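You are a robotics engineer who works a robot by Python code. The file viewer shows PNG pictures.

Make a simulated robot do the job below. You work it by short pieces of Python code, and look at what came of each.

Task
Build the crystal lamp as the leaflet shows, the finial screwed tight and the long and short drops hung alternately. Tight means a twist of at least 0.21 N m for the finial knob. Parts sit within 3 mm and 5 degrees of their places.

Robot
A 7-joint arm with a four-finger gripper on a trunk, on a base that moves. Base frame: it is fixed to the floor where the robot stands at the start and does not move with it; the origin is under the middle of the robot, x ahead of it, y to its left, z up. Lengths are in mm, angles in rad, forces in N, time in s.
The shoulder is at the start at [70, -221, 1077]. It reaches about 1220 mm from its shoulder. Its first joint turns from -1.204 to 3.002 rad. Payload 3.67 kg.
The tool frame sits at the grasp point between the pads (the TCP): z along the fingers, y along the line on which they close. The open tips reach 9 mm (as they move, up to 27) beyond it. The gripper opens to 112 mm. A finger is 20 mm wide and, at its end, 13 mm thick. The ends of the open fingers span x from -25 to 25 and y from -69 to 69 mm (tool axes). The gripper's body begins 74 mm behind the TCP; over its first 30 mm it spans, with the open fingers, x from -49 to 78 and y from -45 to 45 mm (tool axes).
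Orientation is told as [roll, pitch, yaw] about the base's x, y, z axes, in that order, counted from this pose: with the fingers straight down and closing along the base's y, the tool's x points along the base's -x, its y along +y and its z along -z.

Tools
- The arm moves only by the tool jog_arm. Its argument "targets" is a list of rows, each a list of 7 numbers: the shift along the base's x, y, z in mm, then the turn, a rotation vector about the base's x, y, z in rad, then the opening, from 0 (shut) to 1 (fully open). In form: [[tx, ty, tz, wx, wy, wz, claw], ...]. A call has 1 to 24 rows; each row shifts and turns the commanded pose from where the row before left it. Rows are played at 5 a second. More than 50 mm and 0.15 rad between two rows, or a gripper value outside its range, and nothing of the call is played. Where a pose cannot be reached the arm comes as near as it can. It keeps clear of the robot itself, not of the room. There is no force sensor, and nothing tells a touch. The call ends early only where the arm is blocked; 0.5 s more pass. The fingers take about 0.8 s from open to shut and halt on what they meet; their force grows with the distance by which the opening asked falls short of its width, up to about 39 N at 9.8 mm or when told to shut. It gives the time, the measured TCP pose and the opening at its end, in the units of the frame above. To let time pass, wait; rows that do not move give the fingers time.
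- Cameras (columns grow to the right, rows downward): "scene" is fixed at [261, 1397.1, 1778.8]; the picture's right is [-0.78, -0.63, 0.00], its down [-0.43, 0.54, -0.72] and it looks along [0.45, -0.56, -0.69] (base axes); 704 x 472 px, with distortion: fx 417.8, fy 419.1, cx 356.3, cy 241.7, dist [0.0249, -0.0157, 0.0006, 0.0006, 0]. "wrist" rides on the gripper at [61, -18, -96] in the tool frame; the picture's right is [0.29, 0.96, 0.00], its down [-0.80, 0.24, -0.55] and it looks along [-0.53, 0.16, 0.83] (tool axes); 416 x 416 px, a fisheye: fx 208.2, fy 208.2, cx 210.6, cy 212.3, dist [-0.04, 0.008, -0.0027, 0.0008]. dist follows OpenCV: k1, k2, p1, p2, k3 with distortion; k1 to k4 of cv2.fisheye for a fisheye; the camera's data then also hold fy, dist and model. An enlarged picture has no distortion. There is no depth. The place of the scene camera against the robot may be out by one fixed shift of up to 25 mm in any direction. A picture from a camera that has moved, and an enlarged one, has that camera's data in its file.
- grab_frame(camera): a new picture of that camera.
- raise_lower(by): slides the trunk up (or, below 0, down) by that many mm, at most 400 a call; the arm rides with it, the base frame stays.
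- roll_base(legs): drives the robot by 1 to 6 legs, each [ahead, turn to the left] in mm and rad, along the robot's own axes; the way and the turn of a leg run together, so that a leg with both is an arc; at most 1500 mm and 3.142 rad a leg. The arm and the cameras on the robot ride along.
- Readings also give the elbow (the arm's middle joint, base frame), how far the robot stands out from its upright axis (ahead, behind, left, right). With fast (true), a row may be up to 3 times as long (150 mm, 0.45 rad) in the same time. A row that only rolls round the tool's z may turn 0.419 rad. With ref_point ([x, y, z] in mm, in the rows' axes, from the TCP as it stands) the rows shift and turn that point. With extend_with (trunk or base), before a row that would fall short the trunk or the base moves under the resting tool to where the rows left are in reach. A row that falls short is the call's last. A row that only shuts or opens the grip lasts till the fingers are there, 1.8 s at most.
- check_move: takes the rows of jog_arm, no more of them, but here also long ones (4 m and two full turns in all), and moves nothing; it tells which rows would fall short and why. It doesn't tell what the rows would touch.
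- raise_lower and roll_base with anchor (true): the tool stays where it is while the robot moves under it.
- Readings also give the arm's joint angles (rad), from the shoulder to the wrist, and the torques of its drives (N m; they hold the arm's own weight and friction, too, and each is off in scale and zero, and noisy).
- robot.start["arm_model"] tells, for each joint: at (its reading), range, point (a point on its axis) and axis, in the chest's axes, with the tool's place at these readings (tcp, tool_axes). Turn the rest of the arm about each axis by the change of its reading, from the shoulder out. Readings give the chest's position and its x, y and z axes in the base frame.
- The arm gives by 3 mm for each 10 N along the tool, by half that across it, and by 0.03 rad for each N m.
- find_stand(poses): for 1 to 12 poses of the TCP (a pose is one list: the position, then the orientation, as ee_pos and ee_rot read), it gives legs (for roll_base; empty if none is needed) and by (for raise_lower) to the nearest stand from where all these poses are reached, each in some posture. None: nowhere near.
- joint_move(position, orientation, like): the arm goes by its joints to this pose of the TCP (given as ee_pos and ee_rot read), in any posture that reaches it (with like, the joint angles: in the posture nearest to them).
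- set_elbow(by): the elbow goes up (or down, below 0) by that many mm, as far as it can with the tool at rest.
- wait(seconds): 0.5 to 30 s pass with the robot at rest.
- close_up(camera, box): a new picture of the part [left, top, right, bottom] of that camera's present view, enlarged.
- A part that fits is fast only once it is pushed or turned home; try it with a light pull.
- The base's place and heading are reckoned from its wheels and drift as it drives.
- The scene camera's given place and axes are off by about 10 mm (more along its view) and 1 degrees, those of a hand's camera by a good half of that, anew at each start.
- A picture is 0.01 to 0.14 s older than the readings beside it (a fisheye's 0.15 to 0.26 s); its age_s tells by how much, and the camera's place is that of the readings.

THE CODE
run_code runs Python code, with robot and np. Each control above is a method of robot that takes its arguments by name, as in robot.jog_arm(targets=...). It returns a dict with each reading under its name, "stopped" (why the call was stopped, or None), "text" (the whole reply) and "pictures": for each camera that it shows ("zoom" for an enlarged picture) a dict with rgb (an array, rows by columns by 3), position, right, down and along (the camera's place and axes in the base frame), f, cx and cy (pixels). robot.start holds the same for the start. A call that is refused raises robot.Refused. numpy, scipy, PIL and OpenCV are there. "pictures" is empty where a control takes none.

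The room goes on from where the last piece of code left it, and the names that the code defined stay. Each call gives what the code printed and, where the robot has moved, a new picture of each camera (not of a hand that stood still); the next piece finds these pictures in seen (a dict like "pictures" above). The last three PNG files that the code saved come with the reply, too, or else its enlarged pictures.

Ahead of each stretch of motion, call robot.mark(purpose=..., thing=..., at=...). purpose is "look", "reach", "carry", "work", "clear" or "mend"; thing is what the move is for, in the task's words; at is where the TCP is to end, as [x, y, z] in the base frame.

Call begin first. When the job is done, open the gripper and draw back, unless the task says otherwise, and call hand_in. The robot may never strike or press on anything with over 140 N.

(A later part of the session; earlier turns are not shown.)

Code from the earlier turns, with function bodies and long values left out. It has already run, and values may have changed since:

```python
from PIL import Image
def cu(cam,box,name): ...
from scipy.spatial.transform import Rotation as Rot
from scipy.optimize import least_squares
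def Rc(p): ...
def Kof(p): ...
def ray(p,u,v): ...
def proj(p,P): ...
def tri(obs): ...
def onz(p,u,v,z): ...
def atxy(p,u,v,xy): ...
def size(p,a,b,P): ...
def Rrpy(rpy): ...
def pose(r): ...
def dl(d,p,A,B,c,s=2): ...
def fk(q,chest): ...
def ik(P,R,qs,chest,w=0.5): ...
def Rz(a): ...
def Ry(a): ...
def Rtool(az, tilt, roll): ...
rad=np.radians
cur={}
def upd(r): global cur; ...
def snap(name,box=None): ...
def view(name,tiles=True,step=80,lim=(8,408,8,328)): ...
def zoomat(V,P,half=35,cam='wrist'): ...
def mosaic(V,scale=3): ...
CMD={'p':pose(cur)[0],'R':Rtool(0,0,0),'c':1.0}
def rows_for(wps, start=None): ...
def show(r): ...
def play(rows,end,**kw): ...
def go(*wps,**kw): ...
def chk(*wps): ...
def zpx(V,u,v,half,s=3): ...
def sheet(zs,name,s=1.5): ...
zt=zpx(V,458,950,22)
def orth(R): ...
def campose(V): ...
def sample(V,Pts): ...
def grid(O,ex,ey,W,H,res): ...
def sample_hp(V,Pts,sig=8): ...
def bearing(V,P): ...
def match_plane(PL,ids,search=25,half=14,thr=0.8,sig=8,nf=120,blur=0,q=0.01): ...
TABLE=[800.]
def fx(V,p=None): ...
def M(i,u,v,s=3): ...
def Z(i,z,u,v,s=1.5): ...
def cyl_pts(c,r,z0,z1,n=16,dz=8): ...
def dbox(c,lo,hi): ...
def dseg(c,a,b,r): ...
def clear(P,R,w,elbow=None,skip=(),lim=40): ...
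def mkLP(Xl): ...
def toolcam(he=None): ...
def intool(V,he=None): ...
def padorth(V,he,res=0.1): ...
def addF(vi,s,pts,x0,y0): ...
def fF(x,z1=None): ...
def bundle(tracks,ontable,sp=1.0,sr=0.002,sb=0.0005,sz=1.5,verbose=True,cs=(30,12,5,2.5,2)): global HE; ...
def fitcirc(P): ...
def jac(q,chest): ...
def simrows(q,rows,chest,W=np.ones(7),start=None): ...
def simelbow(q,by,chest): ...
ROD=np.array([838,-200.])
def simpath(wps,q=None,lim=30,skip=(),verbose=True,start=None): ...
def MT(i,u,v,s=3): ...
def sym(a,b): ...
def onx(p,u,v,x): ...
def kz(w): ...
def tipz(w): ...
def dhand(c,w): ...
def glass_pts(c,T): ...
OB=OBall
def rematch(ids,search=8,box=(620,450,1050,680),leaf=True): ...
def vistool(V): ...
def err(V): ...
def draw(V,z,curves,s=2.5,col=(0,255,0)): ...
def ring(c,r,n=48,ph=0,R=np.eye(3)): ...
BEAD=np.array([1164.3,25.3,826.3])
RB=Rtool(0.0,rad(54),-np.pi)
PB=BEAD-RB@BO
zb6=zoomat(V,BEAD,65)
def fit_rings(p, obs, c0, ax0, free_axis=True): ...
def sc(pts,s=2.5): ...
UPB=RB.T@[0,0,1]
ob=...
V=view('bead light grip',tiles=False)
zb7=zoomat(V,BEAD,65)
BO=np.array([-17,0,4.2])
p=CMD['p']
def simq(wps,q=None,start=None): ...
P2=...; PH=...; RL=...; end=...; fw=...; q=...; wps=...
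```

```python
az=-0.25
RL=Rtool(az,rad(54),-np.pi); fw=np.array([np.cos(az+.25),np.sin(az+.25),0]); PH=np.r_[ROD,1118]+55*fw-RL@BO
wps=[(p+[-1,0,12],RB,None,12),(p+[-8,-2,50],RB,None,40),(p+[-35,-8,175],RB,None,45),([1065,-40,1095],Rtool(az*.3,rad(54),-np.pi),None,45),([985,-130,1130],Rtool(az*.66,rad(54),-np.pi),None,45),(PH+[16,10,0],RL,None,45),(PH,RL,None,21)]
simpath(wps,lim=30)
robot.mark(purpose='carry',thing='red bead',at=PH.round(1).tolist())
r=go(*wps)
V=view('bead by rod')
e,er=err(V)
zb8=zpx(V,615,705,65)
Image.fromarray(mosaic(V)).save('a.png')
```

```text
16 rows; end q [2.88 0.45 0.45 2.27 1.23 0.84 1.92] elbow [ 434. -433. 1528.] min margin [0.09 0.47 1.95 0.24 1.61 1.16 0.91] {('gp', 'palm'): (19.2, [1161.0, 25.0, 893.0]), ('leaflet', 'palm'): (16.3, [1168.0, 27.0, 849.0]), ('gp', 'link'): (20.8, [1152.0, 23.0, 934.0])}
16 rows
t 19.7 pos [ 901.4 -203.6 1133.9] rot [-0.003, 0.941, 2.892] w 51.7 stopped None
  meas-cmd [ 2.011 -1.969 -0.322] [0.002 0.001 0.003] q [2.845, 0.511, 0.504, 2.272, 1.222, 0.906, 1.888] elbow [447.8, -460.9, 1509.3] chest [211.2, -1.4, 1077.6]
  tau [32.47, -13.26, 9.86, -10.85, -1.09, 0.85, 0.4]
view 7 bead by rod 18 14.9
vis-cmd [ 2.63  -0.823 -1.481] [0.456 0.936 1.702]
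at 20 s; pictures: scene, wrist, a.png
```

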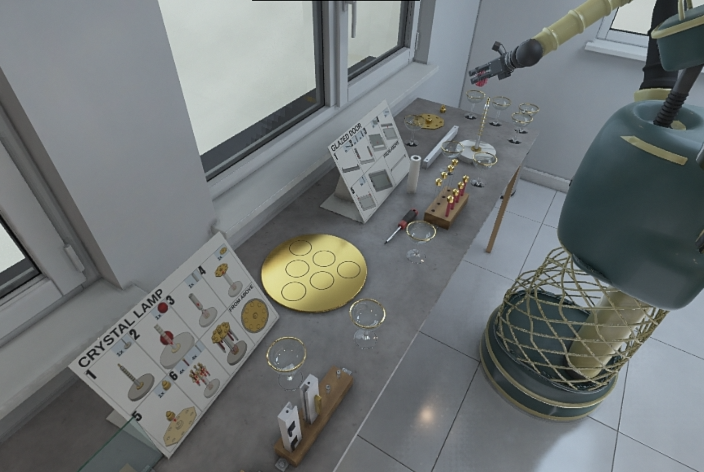

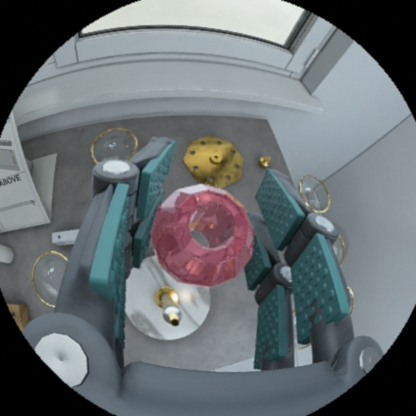

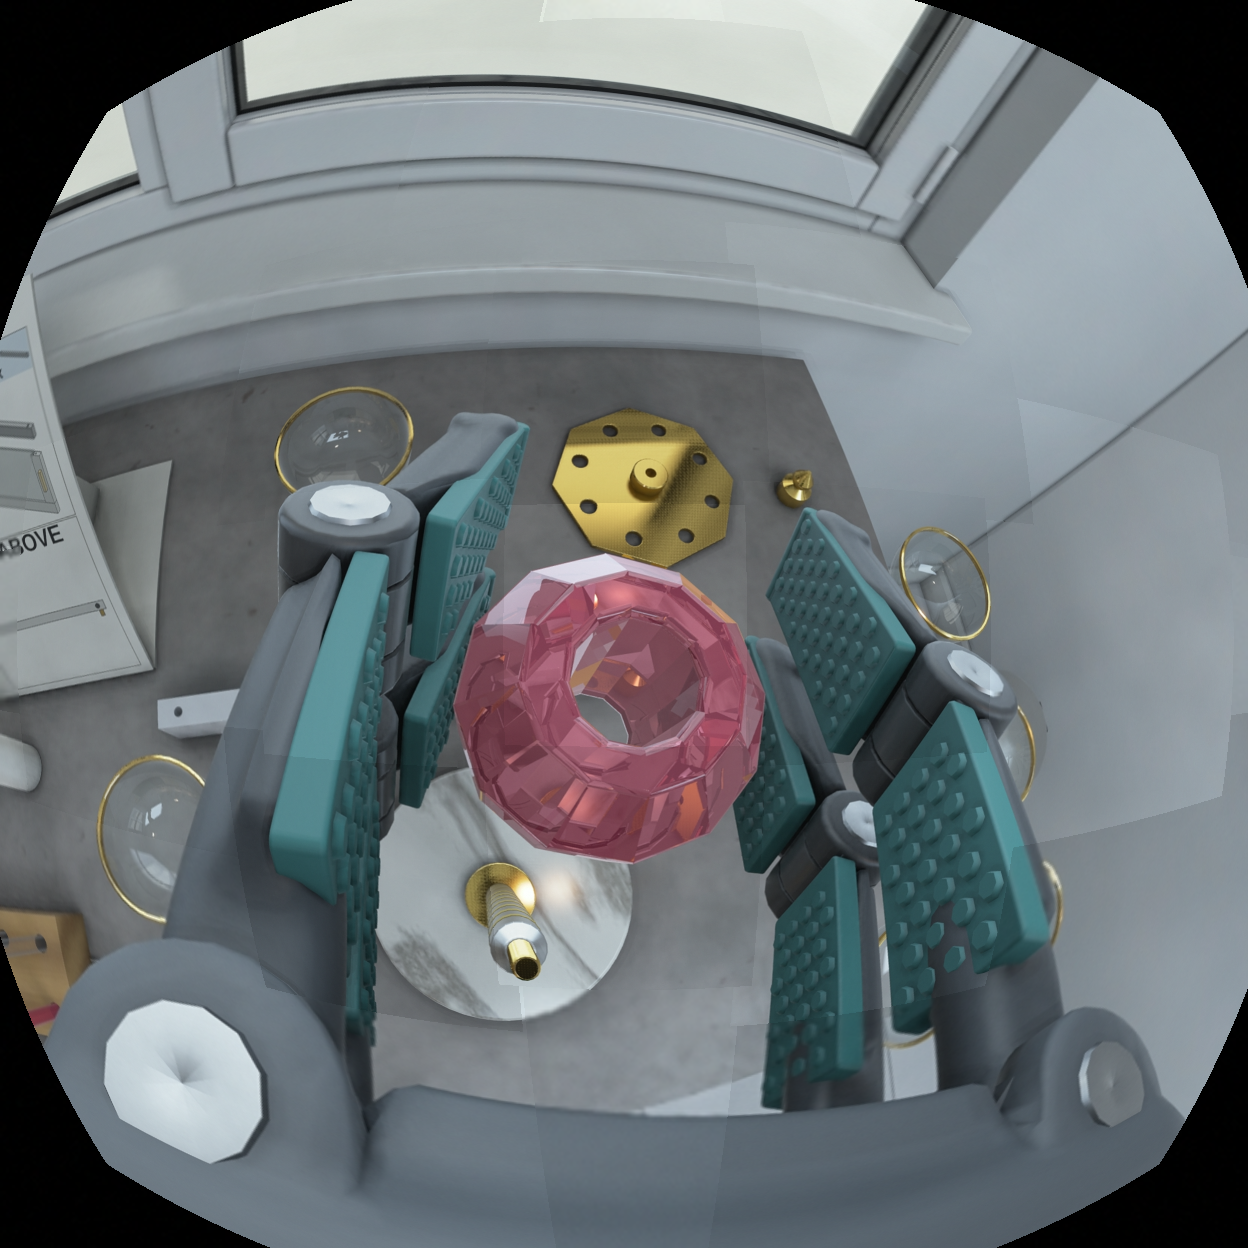

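```python
zr8=zpx(V,512,925,30); zpl8=zpx(V,645,485,36); zfi8=zpx(V,797,487,18)
TL,TT=rematch([0,1,2,3,4,5,7],5)
X,en,ti=bundle(TL+TT,[0]*len(TL)+[1]*len(TT),sz=1.5)
e,er=err(V)
Image.fromarray(draw(V,zr8,[])).save('a.png');Image.fromarray(draw(V,zb8,[])).save('b.png')
```

```text
91 594
cam in tool [ 54.622 -16.867 -81.919] [2.255 4.533 0.166] sd [0.254 0.482 1.017] [0.844 0.78  1.42 ] table 800.78 1.12
inl 1880 of 2003 median 0.51 table inl 483
0 after drive [ 1.91  0.31 -1.17] [-0.4  4.   0.5] 191
1 way1 [-2.44  0.5   0.66] [ 1.4 -1.5  5.1] 503
2 above bead [ 0.59 -0.74 -0.08] [3.  3.3 0.6] 373
3 near bead [ 0.36 -0.38  1.23] [-2.   2.4 -1.5] 303
4 bead gripped [ 1.2   0.45 -1.27] [ 1.5 -0.8 -0.6] 114
5 round bead [-0.46 -0.8   0.35] [ 0.2  2.8 -0.8] 109
7 bead by rod [-1.13  0.63  0.28] [ 0.1 -0.8 -0.3] 287
vis-cmd [ 1.255 -0.759 -0.607] [1.397 0.178 1.961]
at 20 s; pictures: a.png, b.png
```

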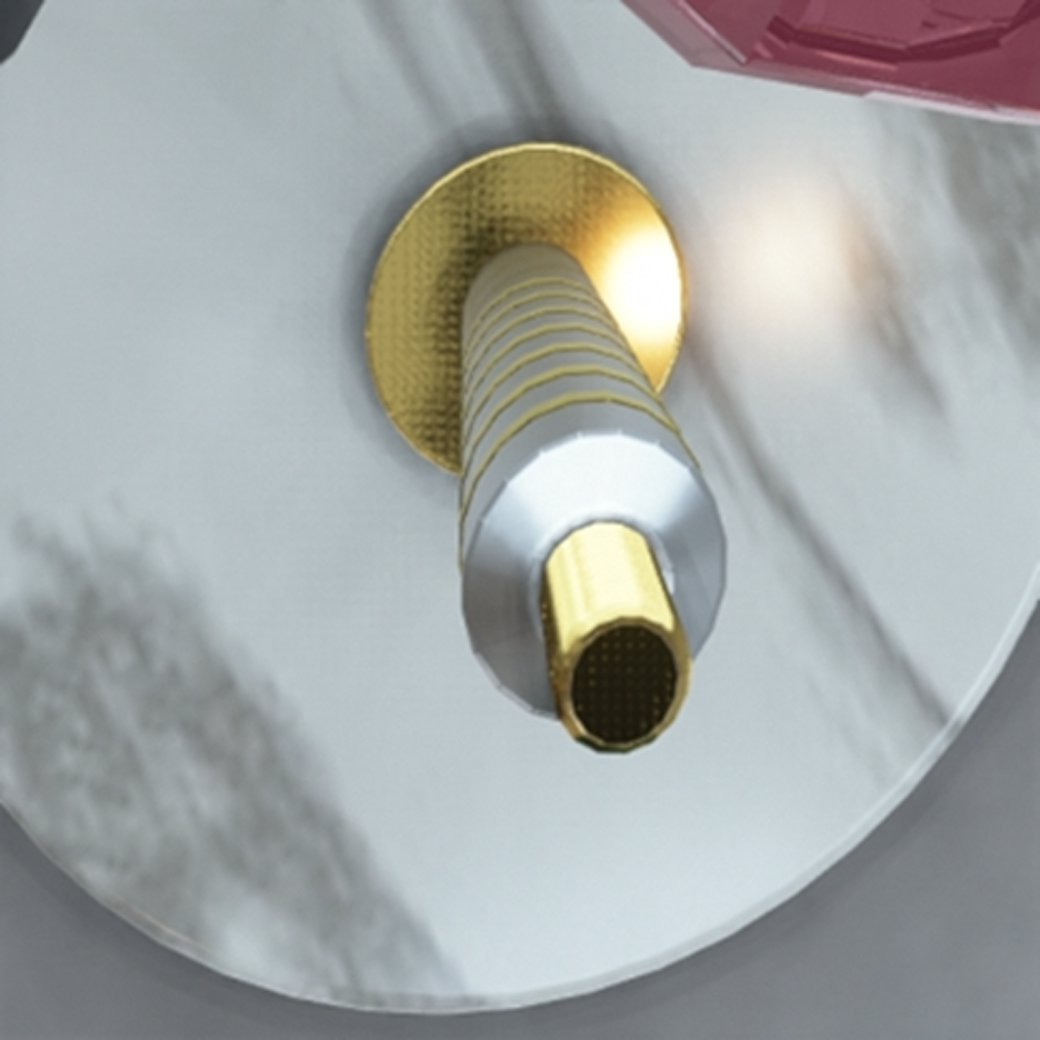

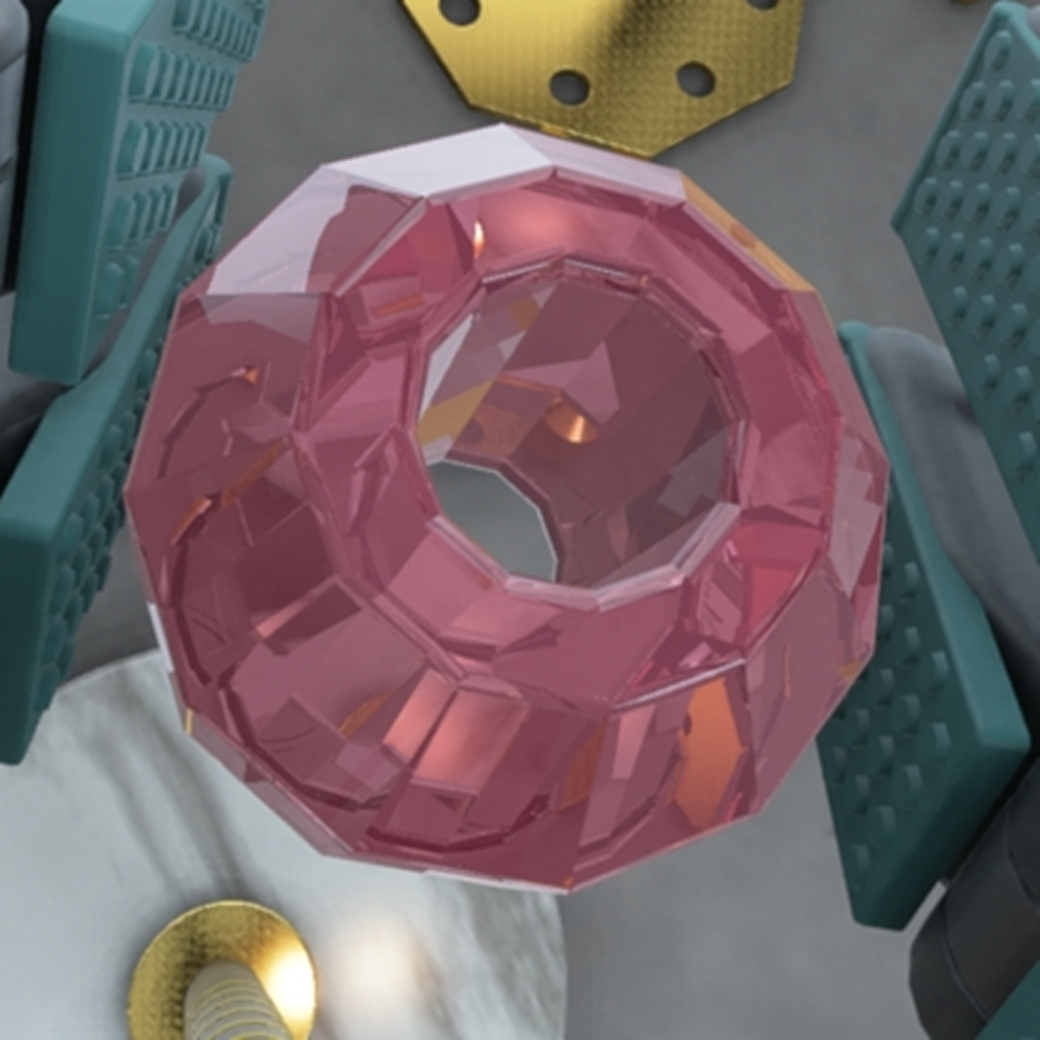

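```python
tip,rs=tri([Z(1,zt,966,461),Z(7,zr8,624,686,2.5)]);print('tip',tip,rs)
col,rs=tri([M(1,430,721),Z(7,zr8,526,312,2.5)]);print('collar',col,rs)
cone,rs=tri([Z(1,zt,959,257),Z(7,zr8,594,573,2.5)]);print('cone base',cone,rs)
print('cone r',fitcirc([onz(*Z(7,zr8,u,v,2.5),cone[2]) for u,v in [(462,600),(466,555),(484,515),(512,475),(548,447),(615,431),(665,443),(700,468),(720,505),(726,545),(722,590),(500,688),(472,650)]]))
print('collar r',fitcirc([onz(*Z(7,zr8,u,v,2.5),col[2]) for u,v in [(365,330),(385,245),(450,170),(540,141),(630,172),(680,250),(682,330),(385,410),(440,468)]]))
print('conetop',atxy(*Z(1,zt,960,282),tip))
ob=[(11,26.9,sc([(502,123),(681,169),(816,289),(888,463),(876,650),(762,811),(568,893),(125,494),(180,295),(323,164)])),(25,17.0,sc([(555,166),(687,203),(745,661),(612,708),(297,432),(331,292),(427,197)])),(-11,26.9,sc([(186,732),(323,853)]))]
c1=fit_rings(fx(intool(V),zb8),ob,BO,UPB,False);c2=fit_rings(fx(intool(V),zb8),ob,BO,UPB);print(c1,c2)
p,Q=vistool(V);print('axis world',Q@c1[1],Q@c2[1])
pt=fx(intool(V),zb8)
def onplane(p,u,v,c,a):
    o,d=ray(p,u,v);return o+d*((c-o)@a)/(d@a)
for h,pts in [(-25,[(440,461),(500,472),(541,513),(558,566)]),(25,[(419,430),(443,512),(512,575),(596,592),(674,565),(724,503)])]:
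    print(h,[round(np.linalg.norm(onplane(pt,*q_,c2[0]+h*c2[1],c2[1])-c2[0]-h*c2[1]),2) for q_ in sc(pts)])
```

```text
tip [ 837.773 -186.708 1062.323] [0.21, 0.21]
collar [ 837.904 -186.337  832.246] [0.49, 0.49]
cone base [ 837.957 -186.583 1029.604] [0.18, 0.18]
cone r (array([ 837.704, -186.837]), np.float64(8.881586191051392), array([ 0.076,  0.079, -0.138, -0.098, -0.072, -0.08 ,  0.047,  0.247,  0.149, -0.088, -0.234, -0.035,  0.135]))
collar r (array([ 837.738, -186.697]), np.float64(21.991456851123075), array([-0.071, -0.073, -0.013,  0.079,  0.081,  0.014, -0.159, -0.039,  0.18 ]))
conetop [ 838.148 -186.656 1033.819]
(array([-17.175,  -0.033,   4.469]), array([ 0.809, -0.   , -0.588]), np.float64(0.10777921361797409)) (array([-17.181,  -0.021,   4.467]), array([ 0.809, -0.001, -0.587]), np.float64(0.10737744169459719))
axis world [ 0.    -0.001  1.   ] [ 0.001 -0.     1.   ]
-25 [np.float64(10.01), np.float64(10.36), np.float64(10.26), np.float64(10.3)]
25 [np.float64(9.93), np.float64(10.19), np.float64(10.27), np.float64(10.18), np.float64(10.05), np.float64(9.89)]
at 20 s; pictures: none, as the robot has not moved
```

```python
ROD=np.array([837.8,-186.7]); BO=c2[0].copy()
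OB['rod']=np.vstack([cyl_pts(ROD,9,832,1030),cyl_pts(ROD,4,1030,1062)])
OB['lampbase']=np.vstack([cyl_pts(ROD,r_,815,826,n=48) for r_ in (85,70,55,40,25)]+[cyl_pts(ROD,22,828,832,n=32)])
def tcp_for(c,R,off,e): return np.array(c,float)-R@off-e
G1=tcp_for([*ROD,1061],RL,BO,e)
wps=[(G1+[6,-1.5,47],RL,None,26),(G1+[0,0,36],RL,None,26),(G1,RL,None,12)]
simpath(wps+[(G1-[0,0,202],RL)],lim=30)
robot.mark(purpose='carry',thing='red bead',at=G1.round(1).tolist())
r=go(*wps)
V=view('bead on tip')
zb9=zpx(V,625,690,36); zb9b=zpx(V,615,705,65)
e9,er=err(V)
VT=intool(V); a=c2[1]
Image.fromarray(draw(VT,zb9,[[BO+1.3*a],ring(BO+25*a,10.2,R=Rot.align_vectors([a],[[0,0,1]])[0].as_matrix()),ring(BO+1.3*a,3.2,R=Rot.align_vectors([a],[[0,0,1]])[0].as_matrix())])).save('a.png')
```

```text
12 rows; end q [2.36 0.44 0.47 2.46 0.62 1.22 2.49] elbow [ 641. -430. 1392.] min margin [0.08 0.84 2.04 0.04 1.64 0.79 0.51] {('rod', 'finger'): (15.2, [843.0, -188.0, 1038.0]), ('rod', 'cam'): (9.6, [843.0, -188.0, 917.0]), ('lampbase', 'finger'): (9.9, [843.0, -188.0, 876.0])}
7 rows
t 22.1 pos [ 843.6 -188.8 1078.3] rot [-0.003, 0.941, 2.892] w 51.7 stopped None
  meas-cmd [ 0.777 -1.233  0.168] [0.002 0.001 0.003] q [2.667, 0.681, 0.709, 2.431, 1.093, 1.192, 1.976] elbow [494.8, -528.5, 1437.3] chest [211.3, -0.9, 1077.4]
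  tau [32.17, -15.55, 11.43, -7.63, -1.13, 1.1, 0.46]
view 8 bead on tip 18 13.5
vis-cmd [-0.817 -1.057  0.231] [ 1.134 -0.183  0.577]
at 22 s; pictures: scene, wrist, a.png
```

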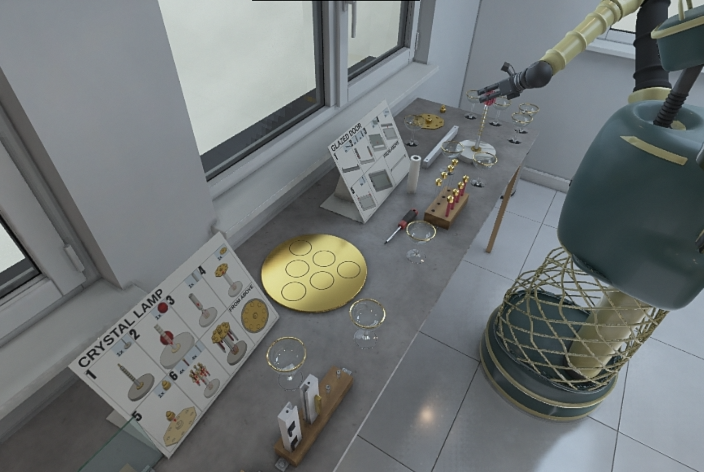

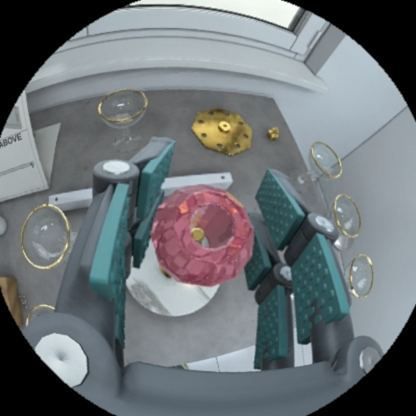

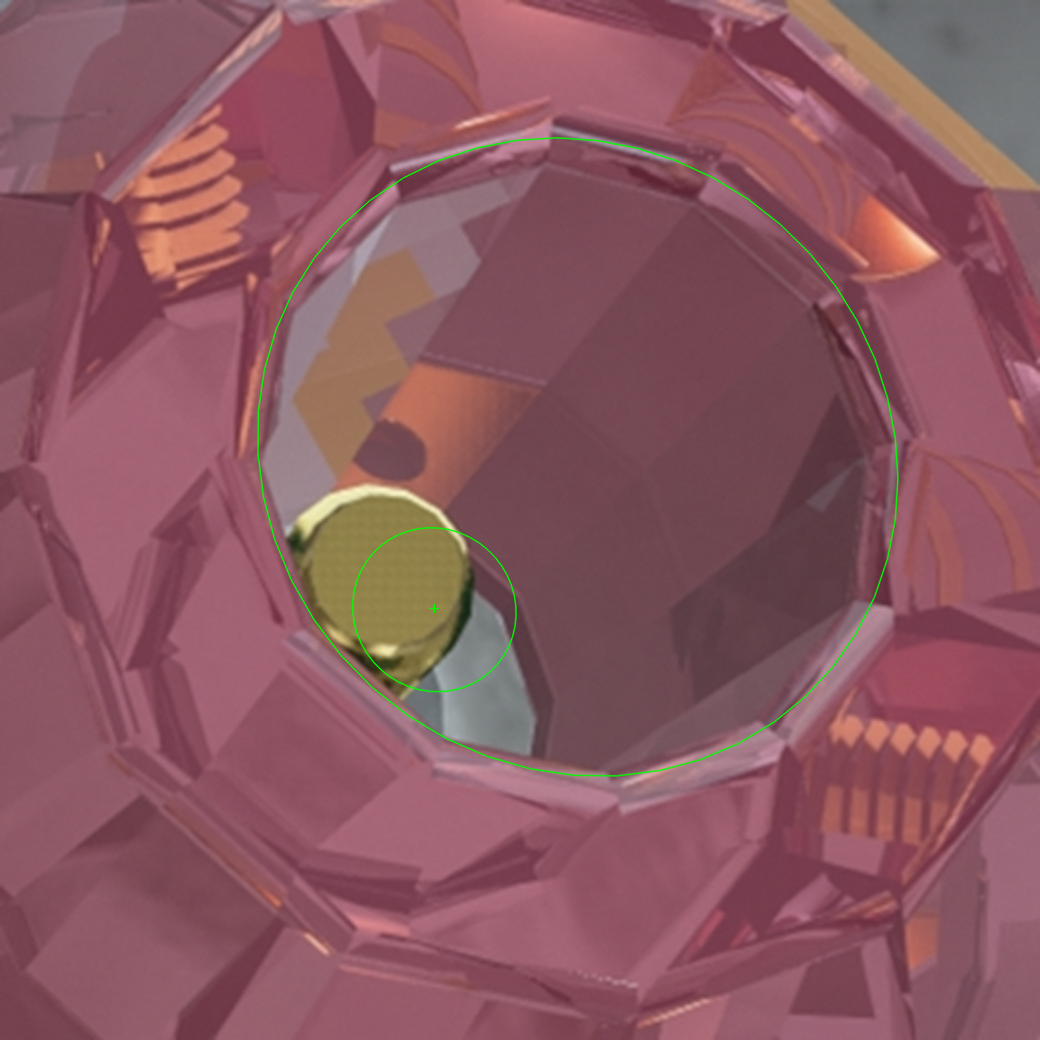

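```python
def addview(i,near,search=5,box=(620,450,1050,680),ba=True,**kw):
    # match a new view against some older ones and refit all
    global TT,TL
    ids=[i]+list(near)
    TP=((box[0],box[1],TABLE[0]),(0,-1,0),(1,0,0),box[2],box[3],0.7)
    tt,_=match_plane(TP,ids,search=search,half=18,thr=0.75,sig=8,nf=900,blur=1.3,q=1e-6)
    tt=[t for t in tt if i in t]; TT=TT+tt; print('new tracks',len(tt))
    if ba: return bundle(TL+TT,[0]*len(TL)+[1]*len(TT),sz=1.5,**kw)
X,en,ti=addview(8,[7,1,2],cs=(12,5,2.5,2))
e,er=err(V); p,Q=vistool(V)
t8=onz(*Z(8,zb9,386,571,2.5),tip[2]); print('tip seen',t8,'bead centre',p+Q@BO,'axis',Q@a)
```

```text
new tracks 193
cam in tool [ 54.584 -16.827 -81.916] [2.202 4.47  0.294] sd [0.082 0.385 0.947] [0.801 0.733 1.439] table 801.01 1.06
inl 2428 of 2571 median 0.5 table inl 608
0 after drive [ 2.2   0.27 -1.29] [-0.4  4.   0.5] 191
1 way1 [-2.29  0.6   0.54] [ 1.4 -1.4  5.2] 621
2 above bead [ 0.58 -0.56 -0.11] [3.  3.2 0.6] 481
3 near bead [ 0.32 -0.19  1.29] [-2.   2.3 -1.5] 303
4 bead gripped [ 1.14  0.61 -1.17] [ 1.6 -0.9 -0.6] 114
5 round bead [-0.57 -0.66  0.46] [ 0.2  2.7 -0.8] 109
7 bead by rod [-1.1   0.93  0.16] [ 0.1 -0.9 -0.3] 422
8 bead on tip [-0.35 -0.97  0.1 ] [ 0.2  0.5 -0.2] 187
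vis-cmd [-0.415 -2.103  0.28 ] [1.792 0.867 1.529]
tip seen [ 837.776 -186.408 1062.323] bead centre [ 836.114 -188.024 1061.896] axis [ 0.002 -0.001  1.   ]
at 22 s; pictures: none, as the robot has not moved
```

```python
G2=CMD['p']+[1.7,1.6,0]
robot.mark(purpose='carry',thing='red bead',at=(G2-[0,0,203]).round(1).tolist())
r=go((G2-[0,0,2],RL,None,10),(G2-[0,0,18],RL,None,8),(G2-[0,0,85],RL,None,17))
V=view('bead half down')
zb10=zpx(V,650,730,80)
e,er=err(V)
Image.fromarray(mosaic(V)).save('a.png')
```

```text
7 rows
t 23.8 pos [ 845.4 -186.3  991.9] rot [0.006, 0.94, 2.896] w 51.7 stopped None
  meas-cmd [ 0.877 -0.333 -1.232] [-0.003  0.003 -0.   ] q [2.505, 0.637, 0.665, 2.464, 0.894, 1.236, 2.145] elbow [562.4, -511.0, 1406.0] chest [211.0, -1.8, 1077.4]
  tau [35.85, -15.55, 13.89, -5.68, -2.13, -0.15, 0.61]
view 9 bead half down 18 17.4
vis-cmd [ 0.437  0.778 -2.118] [-1.501  3.192  0.977]
at 24 s; pictures: scene, wrist, a.png
```

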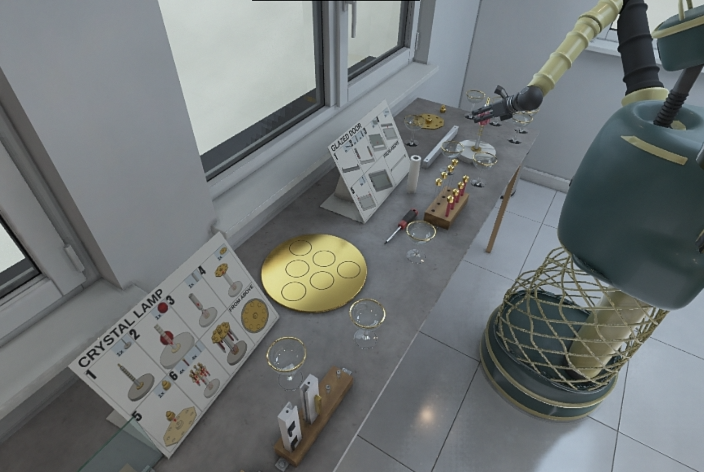

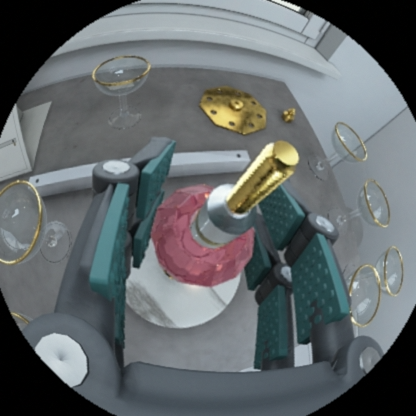

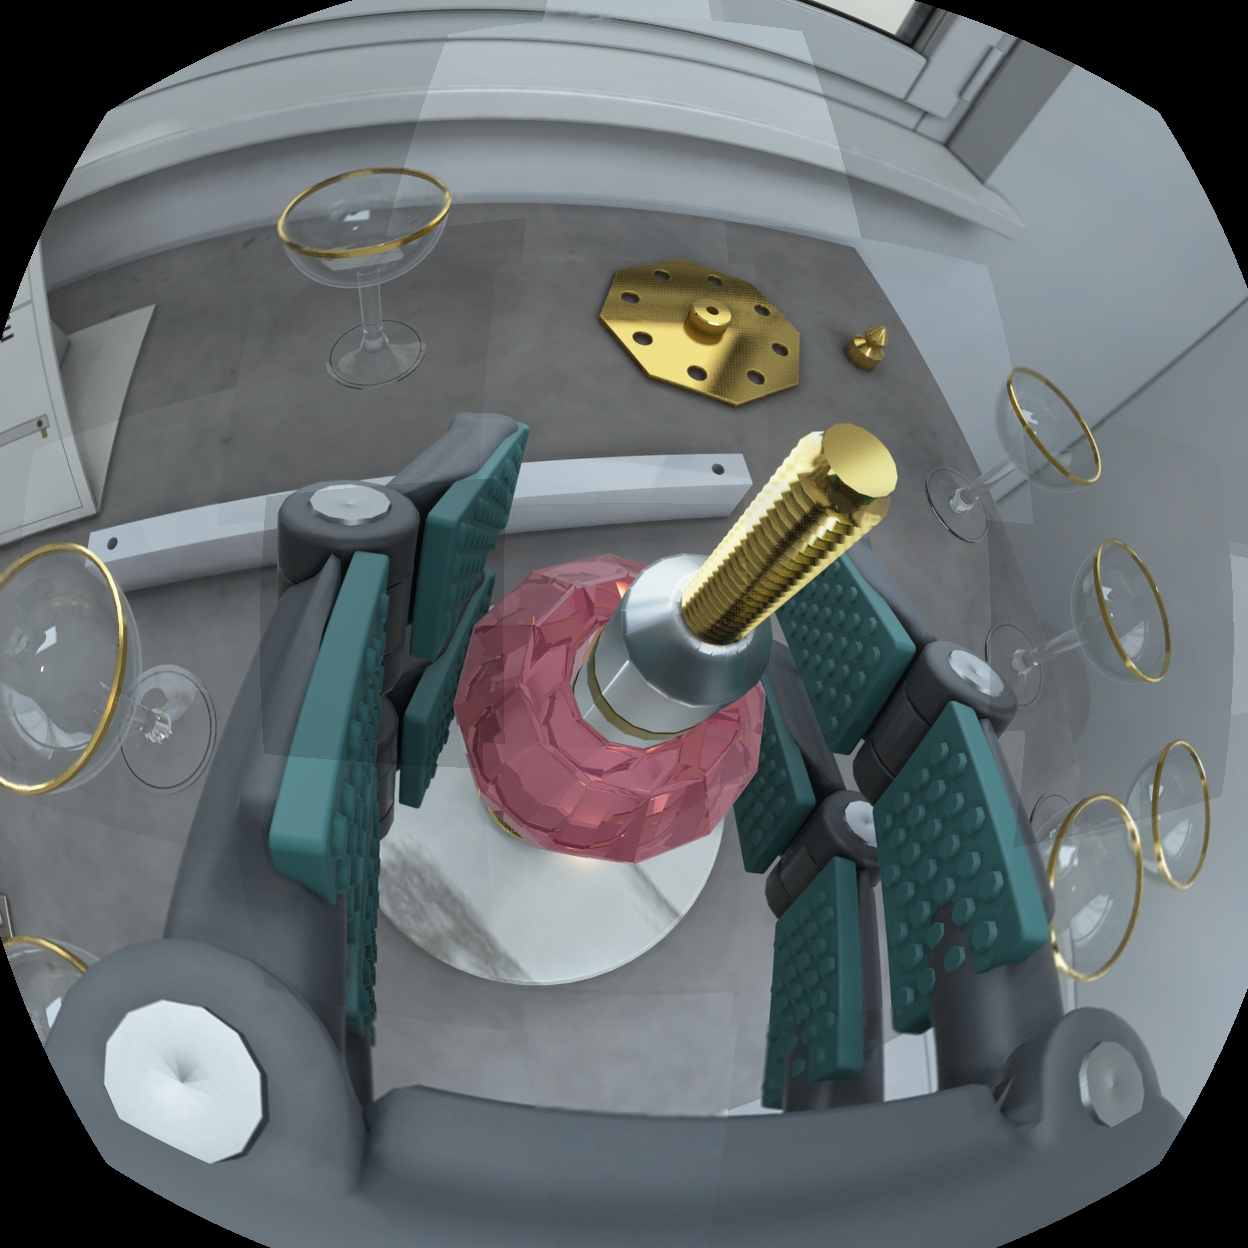

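```python
X,en,ti=addview(9,[8,7,1],cs=(12,5,2.5,2),verbose=False)
e,er=err(V); p,Q=vistool(V)
print('bead centre',p+Q@BO,'axis',Q@a,'tip',onz(*M(9,861,461),tip[2]),'cone',fitcirc([onz(*M(9,u,v),1029.6) for u,v in [(621,610),(624,650),(650,688),(690,707),(730,703),(760,680),(772,645),(635,578),(665,558)]])[:2])
pt=fx(intool(V)); 
print(fit_rings(pt,[(0,8.9,sc([(621,610),(624,650),(650,688),(690,707),(730,703),(760,680),(772,645),(635,578),(665,558)],3))],BO+54*a,a,False),BO+(1029.6-(p+Q@BO)[2])*a)
print('base',fitcirc([onz(*M(9,u,v),826) for u,v in [(383,900),(440,955),(540,984),(620,966),(690,912),(722,840)]]),fitcirc([onz(*M(7,u,v),826) for u,v in [(378,940),(420,993),(500,1020),(570,1000),(620,950),(632,890),(440,780)]]))
```

```text
new tracks 39
vis-cmd [ 0.848 -1.286  2.018] [3.073 6.313 0.68 ]
bead centre [ 838.988 -185.581  978.67 ] axis [ 0.007 -0.002  1.   ] tip [ 837.031 -184.768 1062.323] cone (array([ 837.767, -185.674]), np.float64(8.507880911510167))
(array([ 21.697,   1.062, -24.209]), array([ 0.809, -0.001, -0.587]), np.float64(0.05092651354497097)) [ 24.035  -0.078 -25.451]
base (array([ 835.814, -188.259]), np.float64(82.14342638080102), array([-0.104,  0.183,  0.082, -0.414,  0.351, -0.1  ])) (array([ 837.102, -185.835]), np.float64(84.00457723237909), array([ 0.774,  0.791, -0.392, -1.957,  0.534,  1.227, -1.025]))
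at 24 s; pictures: none, as the robot has not moved
```

```python
G3=CMD['p']+1.2*RL[:,1]+[-0.3,0,0]
print(G3-[0,0,117]); chk((G3-[0,0,117],RL))
robot.mark(purpose='carry',thing='red bead',at=(G3-[0,0,117]).round(1).tolist())
r=go((G3-[0,0,15],RL,None,15),(G3-[0,0,100],RL,None,22),(G3-[0,0,117],RL,None,8.5))
V=view('bead down')
e,er=err(V)
zs10=robot.close_up(camera='scene',box=[440,90,540,170])['pictures']['zoom']
Image.fromarray(zs10['rgb']).save('b.png')
Image.fromarray(mosaic(V)).save('a.png')
```

```text
[ 843.926 -187.129  876.132]
3 rows every row is in reach
8 rows
t 25.7 pos [ 845.9 -186.8  875.4] rot [0.004, 0.942, 2.896] w 51.7 stopped None
  meas-cmd [ 1.974  0.329 -0.732] [-0.002  0.001  0.001] q [2.253, 0.588, 0.607, 2.459, 0.63, 1.33, 2.33] elbow [641.0, -491.8, 1334.5] chest [211.3, -1.4, 1077.5]
  tau [39.8, -11.83, 11.75, 0.65, -1.23, 0.85, 0.64]
view 10 bead down 18 15.9
vis-cmd [ 0.965  1.239 -0.099] [-0.907  2.21   1.94 ]
at 26 s; pictures: scene, wrist, b.png, a.png
```

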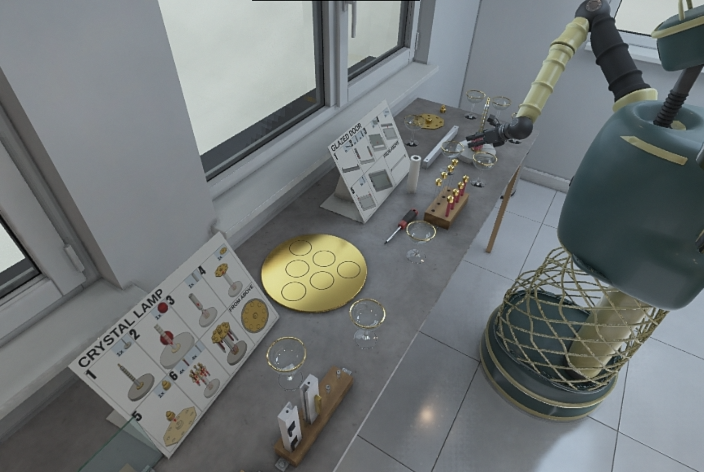

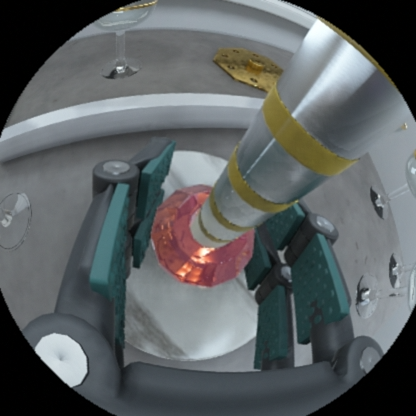

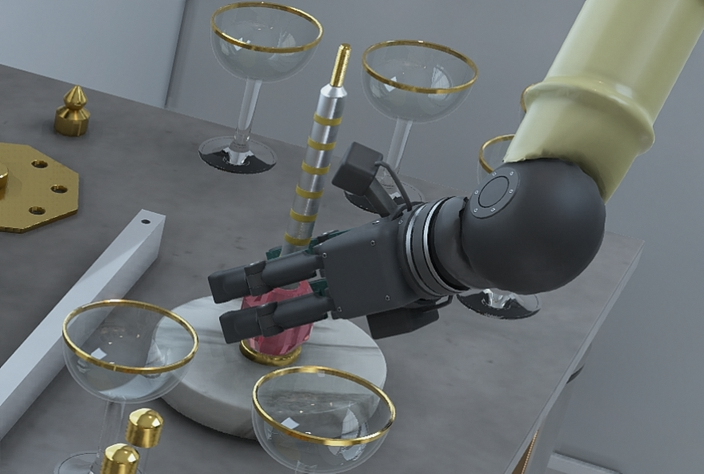

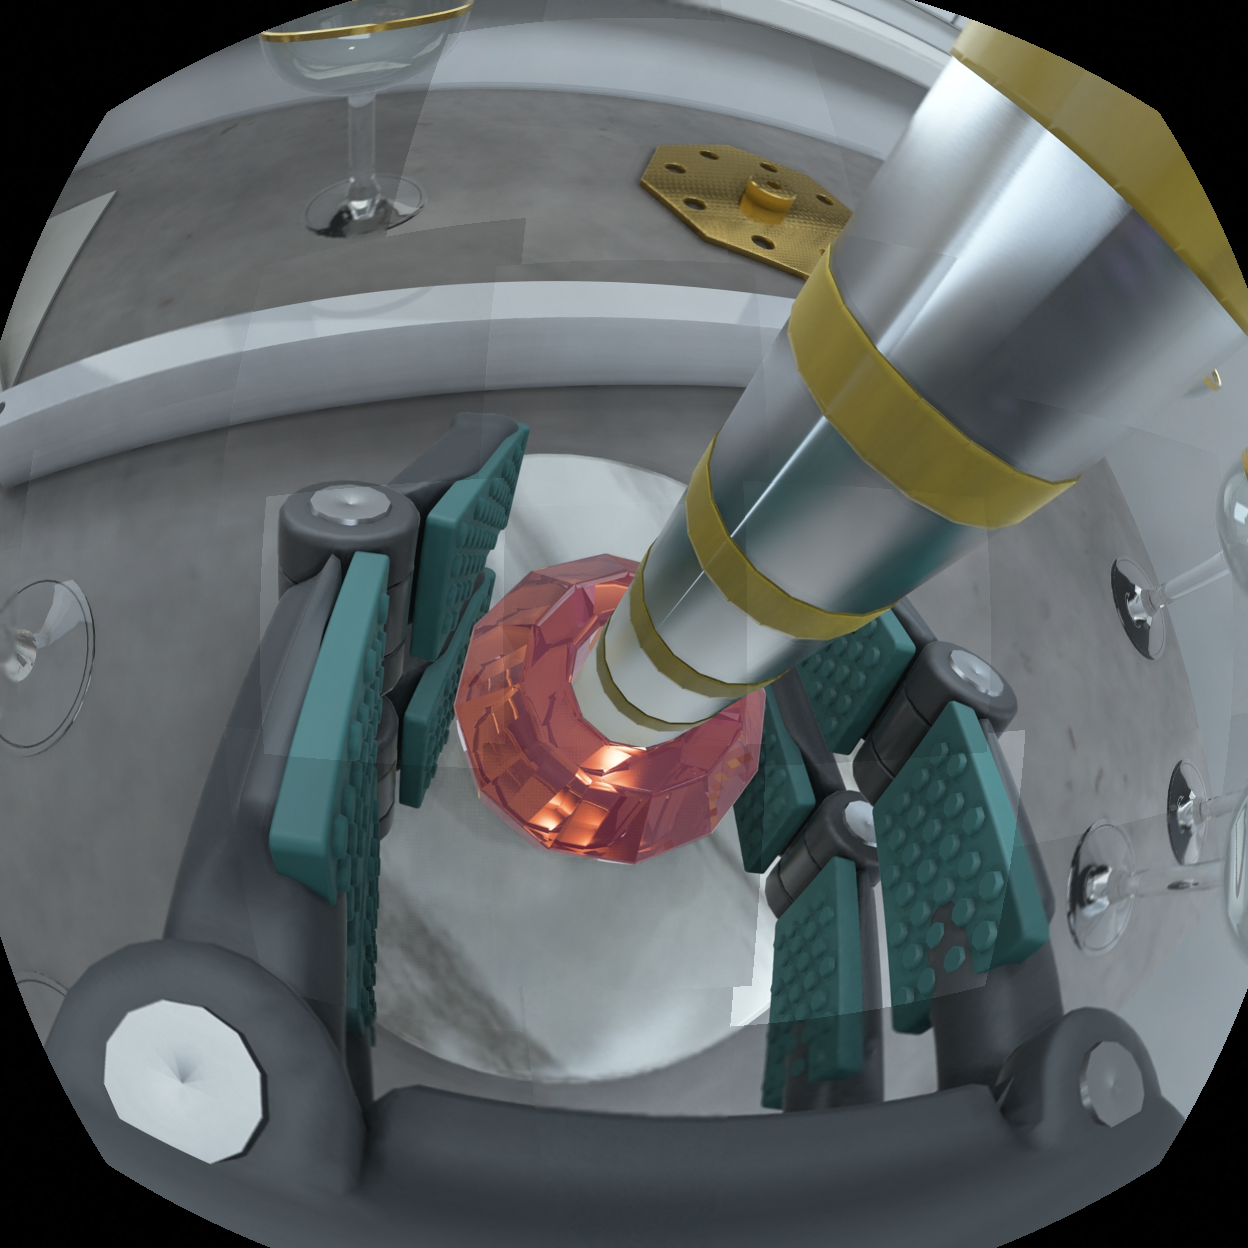

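```python
SL,rs=tri([M(0,426,758),M(1,752,194)]);print('sleeve top',SL,rs)
print('outer',fitcirc([onz(*M(1,u,v),SL[2]) for u,v in [(711,192),(752,153),(792,197),(752,235)]])[:2],'inner',fitcirc([onz(*M(1,u,v),SL[2]) for u,v in [(730,193),(752,172),(775,195),(752,216)]])[:2])
for k,o in {'clr0':[M(0,352,566),M(1,395,211)],'red0':[M(0,387,434),M(1,286,221)],'clr1':[M(0,438,571),M(1,407,101)],'red1':[M(0,476,440),M(1,302,121)],'rackc':[M(0,392,506),M(1,447,261)]}.items(): print(k,*tri(o))
OB['sleeve']=cyl_pts(SL,19,800,SL[2])
OB['bead']=np.vstack([cyl_pts(ROD,27,846,868,n=24),cyl_pts(ROD,17,881,882,n=24)])
Wc=CMD['p']-221*RL[:,2]
def atwrist(W,R): return W+221*R[:,2]
def Rt(az,th): return Rtool(az,rad(th),-np.pi)
RS=Rt(0.3,0)
HS=np.r_[SL[:2]+[-8,-12],SL[2]+62]
wps=[(None,None,68/112),(atwrist(Wc+[0,0,45],Rt(-.25,47)),Rt(-.25,47),None),(atwrist(Wc+[0,0,130],Rt(-.25,32)),Rt(-.25,32),None),(atwrist(Wc+[25,50,215],Rt(-.15,18)),Rt(-.15,18),None),([815,20,1035],Rt(0.08,7),None),([878,160,1035],Rt(0.25,1),None),(HS,RS,62/112,30)]
print([w[0] for w in wps]);simpath(wps,lim=45);chk(*wps)
```

```text
sleeve top [904.143 220.086 947.873] [0.16, 0.16]
outer (array([904.541, 220.501]), np.float64(19.215554000052123)) inner (array([904.636, 220.41 ]), np.float64(10.489781019805191))
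clr0 [770.532 173.32  964.496] [0.08, 0.08]
red0 [718.94  166.883 915.492] [0.4, 0.4]
clr1 [762.403 216.614 963.504] [0.16, 0.16]
red1 [712.824 214.251 913.185] [0.14, 0.14]
rackc [795.582 152.959 838.86 ] [0.23, 0.23]
[None, array([ 827.296, -182.883,  900.311]), array([ 784.163, -171.869,  948.614]), array([ 763.218, -103.101, 1010.849]), [815, 20, 1035], [878, 160, 1035], array([ 896.143,  208.086, 1009.873])]
16 rows; end q [2.14 0.07 1.16 1.55 2.18 1.28 0.96] elbow [ 727. -227. 1348.] min margin [0.43 0.47 1.4  0.04 0.68 0.68 0.67] {('rod', 'cam'): (9.1, [844.0, -187.0, 876.0]), ('lampbase', 'finger'): (16.1, [844.0, -187.0, 876.0]), ('bead', 'finger'): (5.9, [844.0, -187.0, 876.0]), ('rod', 'finger'): (26.9, [777.0, -149.0, 969.0]), ('sleeve', 'finger'): (37.7, [896.0, 208.0, 1010.0])}
16 rows every row is in reach
at 26 s; pictures: scene, wrist
```

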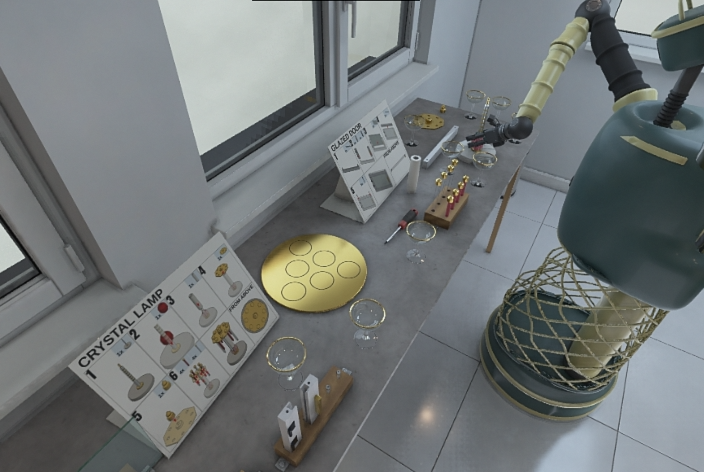

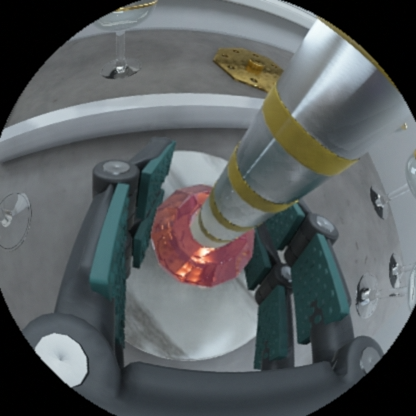

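```python
robot.mark(purpose='clear',thing='red bead',at=wps[2][0].round(1).tolist())
r=go(*wps[:3])
V=view('after bead')
zs11=robot.close_up(camera='scene',box=[440,90,540,170])['pictures']['zoom']
Image.fromarray(mosaic(V)).save('b.png')
robot.mark(purpose='reach',thing='white sleeve',at=HS.round(1).tolist())
r=go(*wps[3:])
V=view('above sleeve')
zsl=zoomat(V,SL,40)
e,er=err(V)
Image.fromarray(mosaic(V)).save('a.png')
```

```text
4 rows
t 27.2 pos [ 784.9 -170.   949.1] rot [0.002, 0.563, 2.899] w 67.6 stopped None
  meas-cmd [0.737 1.869 0.486] [-0.003 -0.004  0.006] q [2.508, 0.668, 0.703, 2.464, 1.292, 1.086, 1.955] elbow [554.4, -522.4, 1401.8] chest [211.6, -1.1, 1077.4]
  tau [34.47, -13.45, 10.73, -3.67, -0.49, 0.67, 0.45]
view 11 after bead 18 16.4
12 rows
t 30.2 pos [ 896.5  208.  1009.6] rot [0.004, -0.001, -2.841] w 62.1 stopped None
  meas-cmd [ 0.357 -0.086 -0.273] [-0.004 -0.     0.001] q [2.15, 0.07, 1.155, 1.545, 2.185, 1.281, 0.958] elbow [720.7, -223.3, 1349.5] chest [210.4, -1.4, 1078.0]
  tau [51.23, 6.28, 14.36, -7.32, 0.14, 0.34, 0.43]
view 12 above sleeve 18 15.1
vis-cmd [-0.587  0.106  0.216] [-3.023 -2.232 -0.103]
at 30 s; pictures: scene, wrist, b.png, a.png
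```

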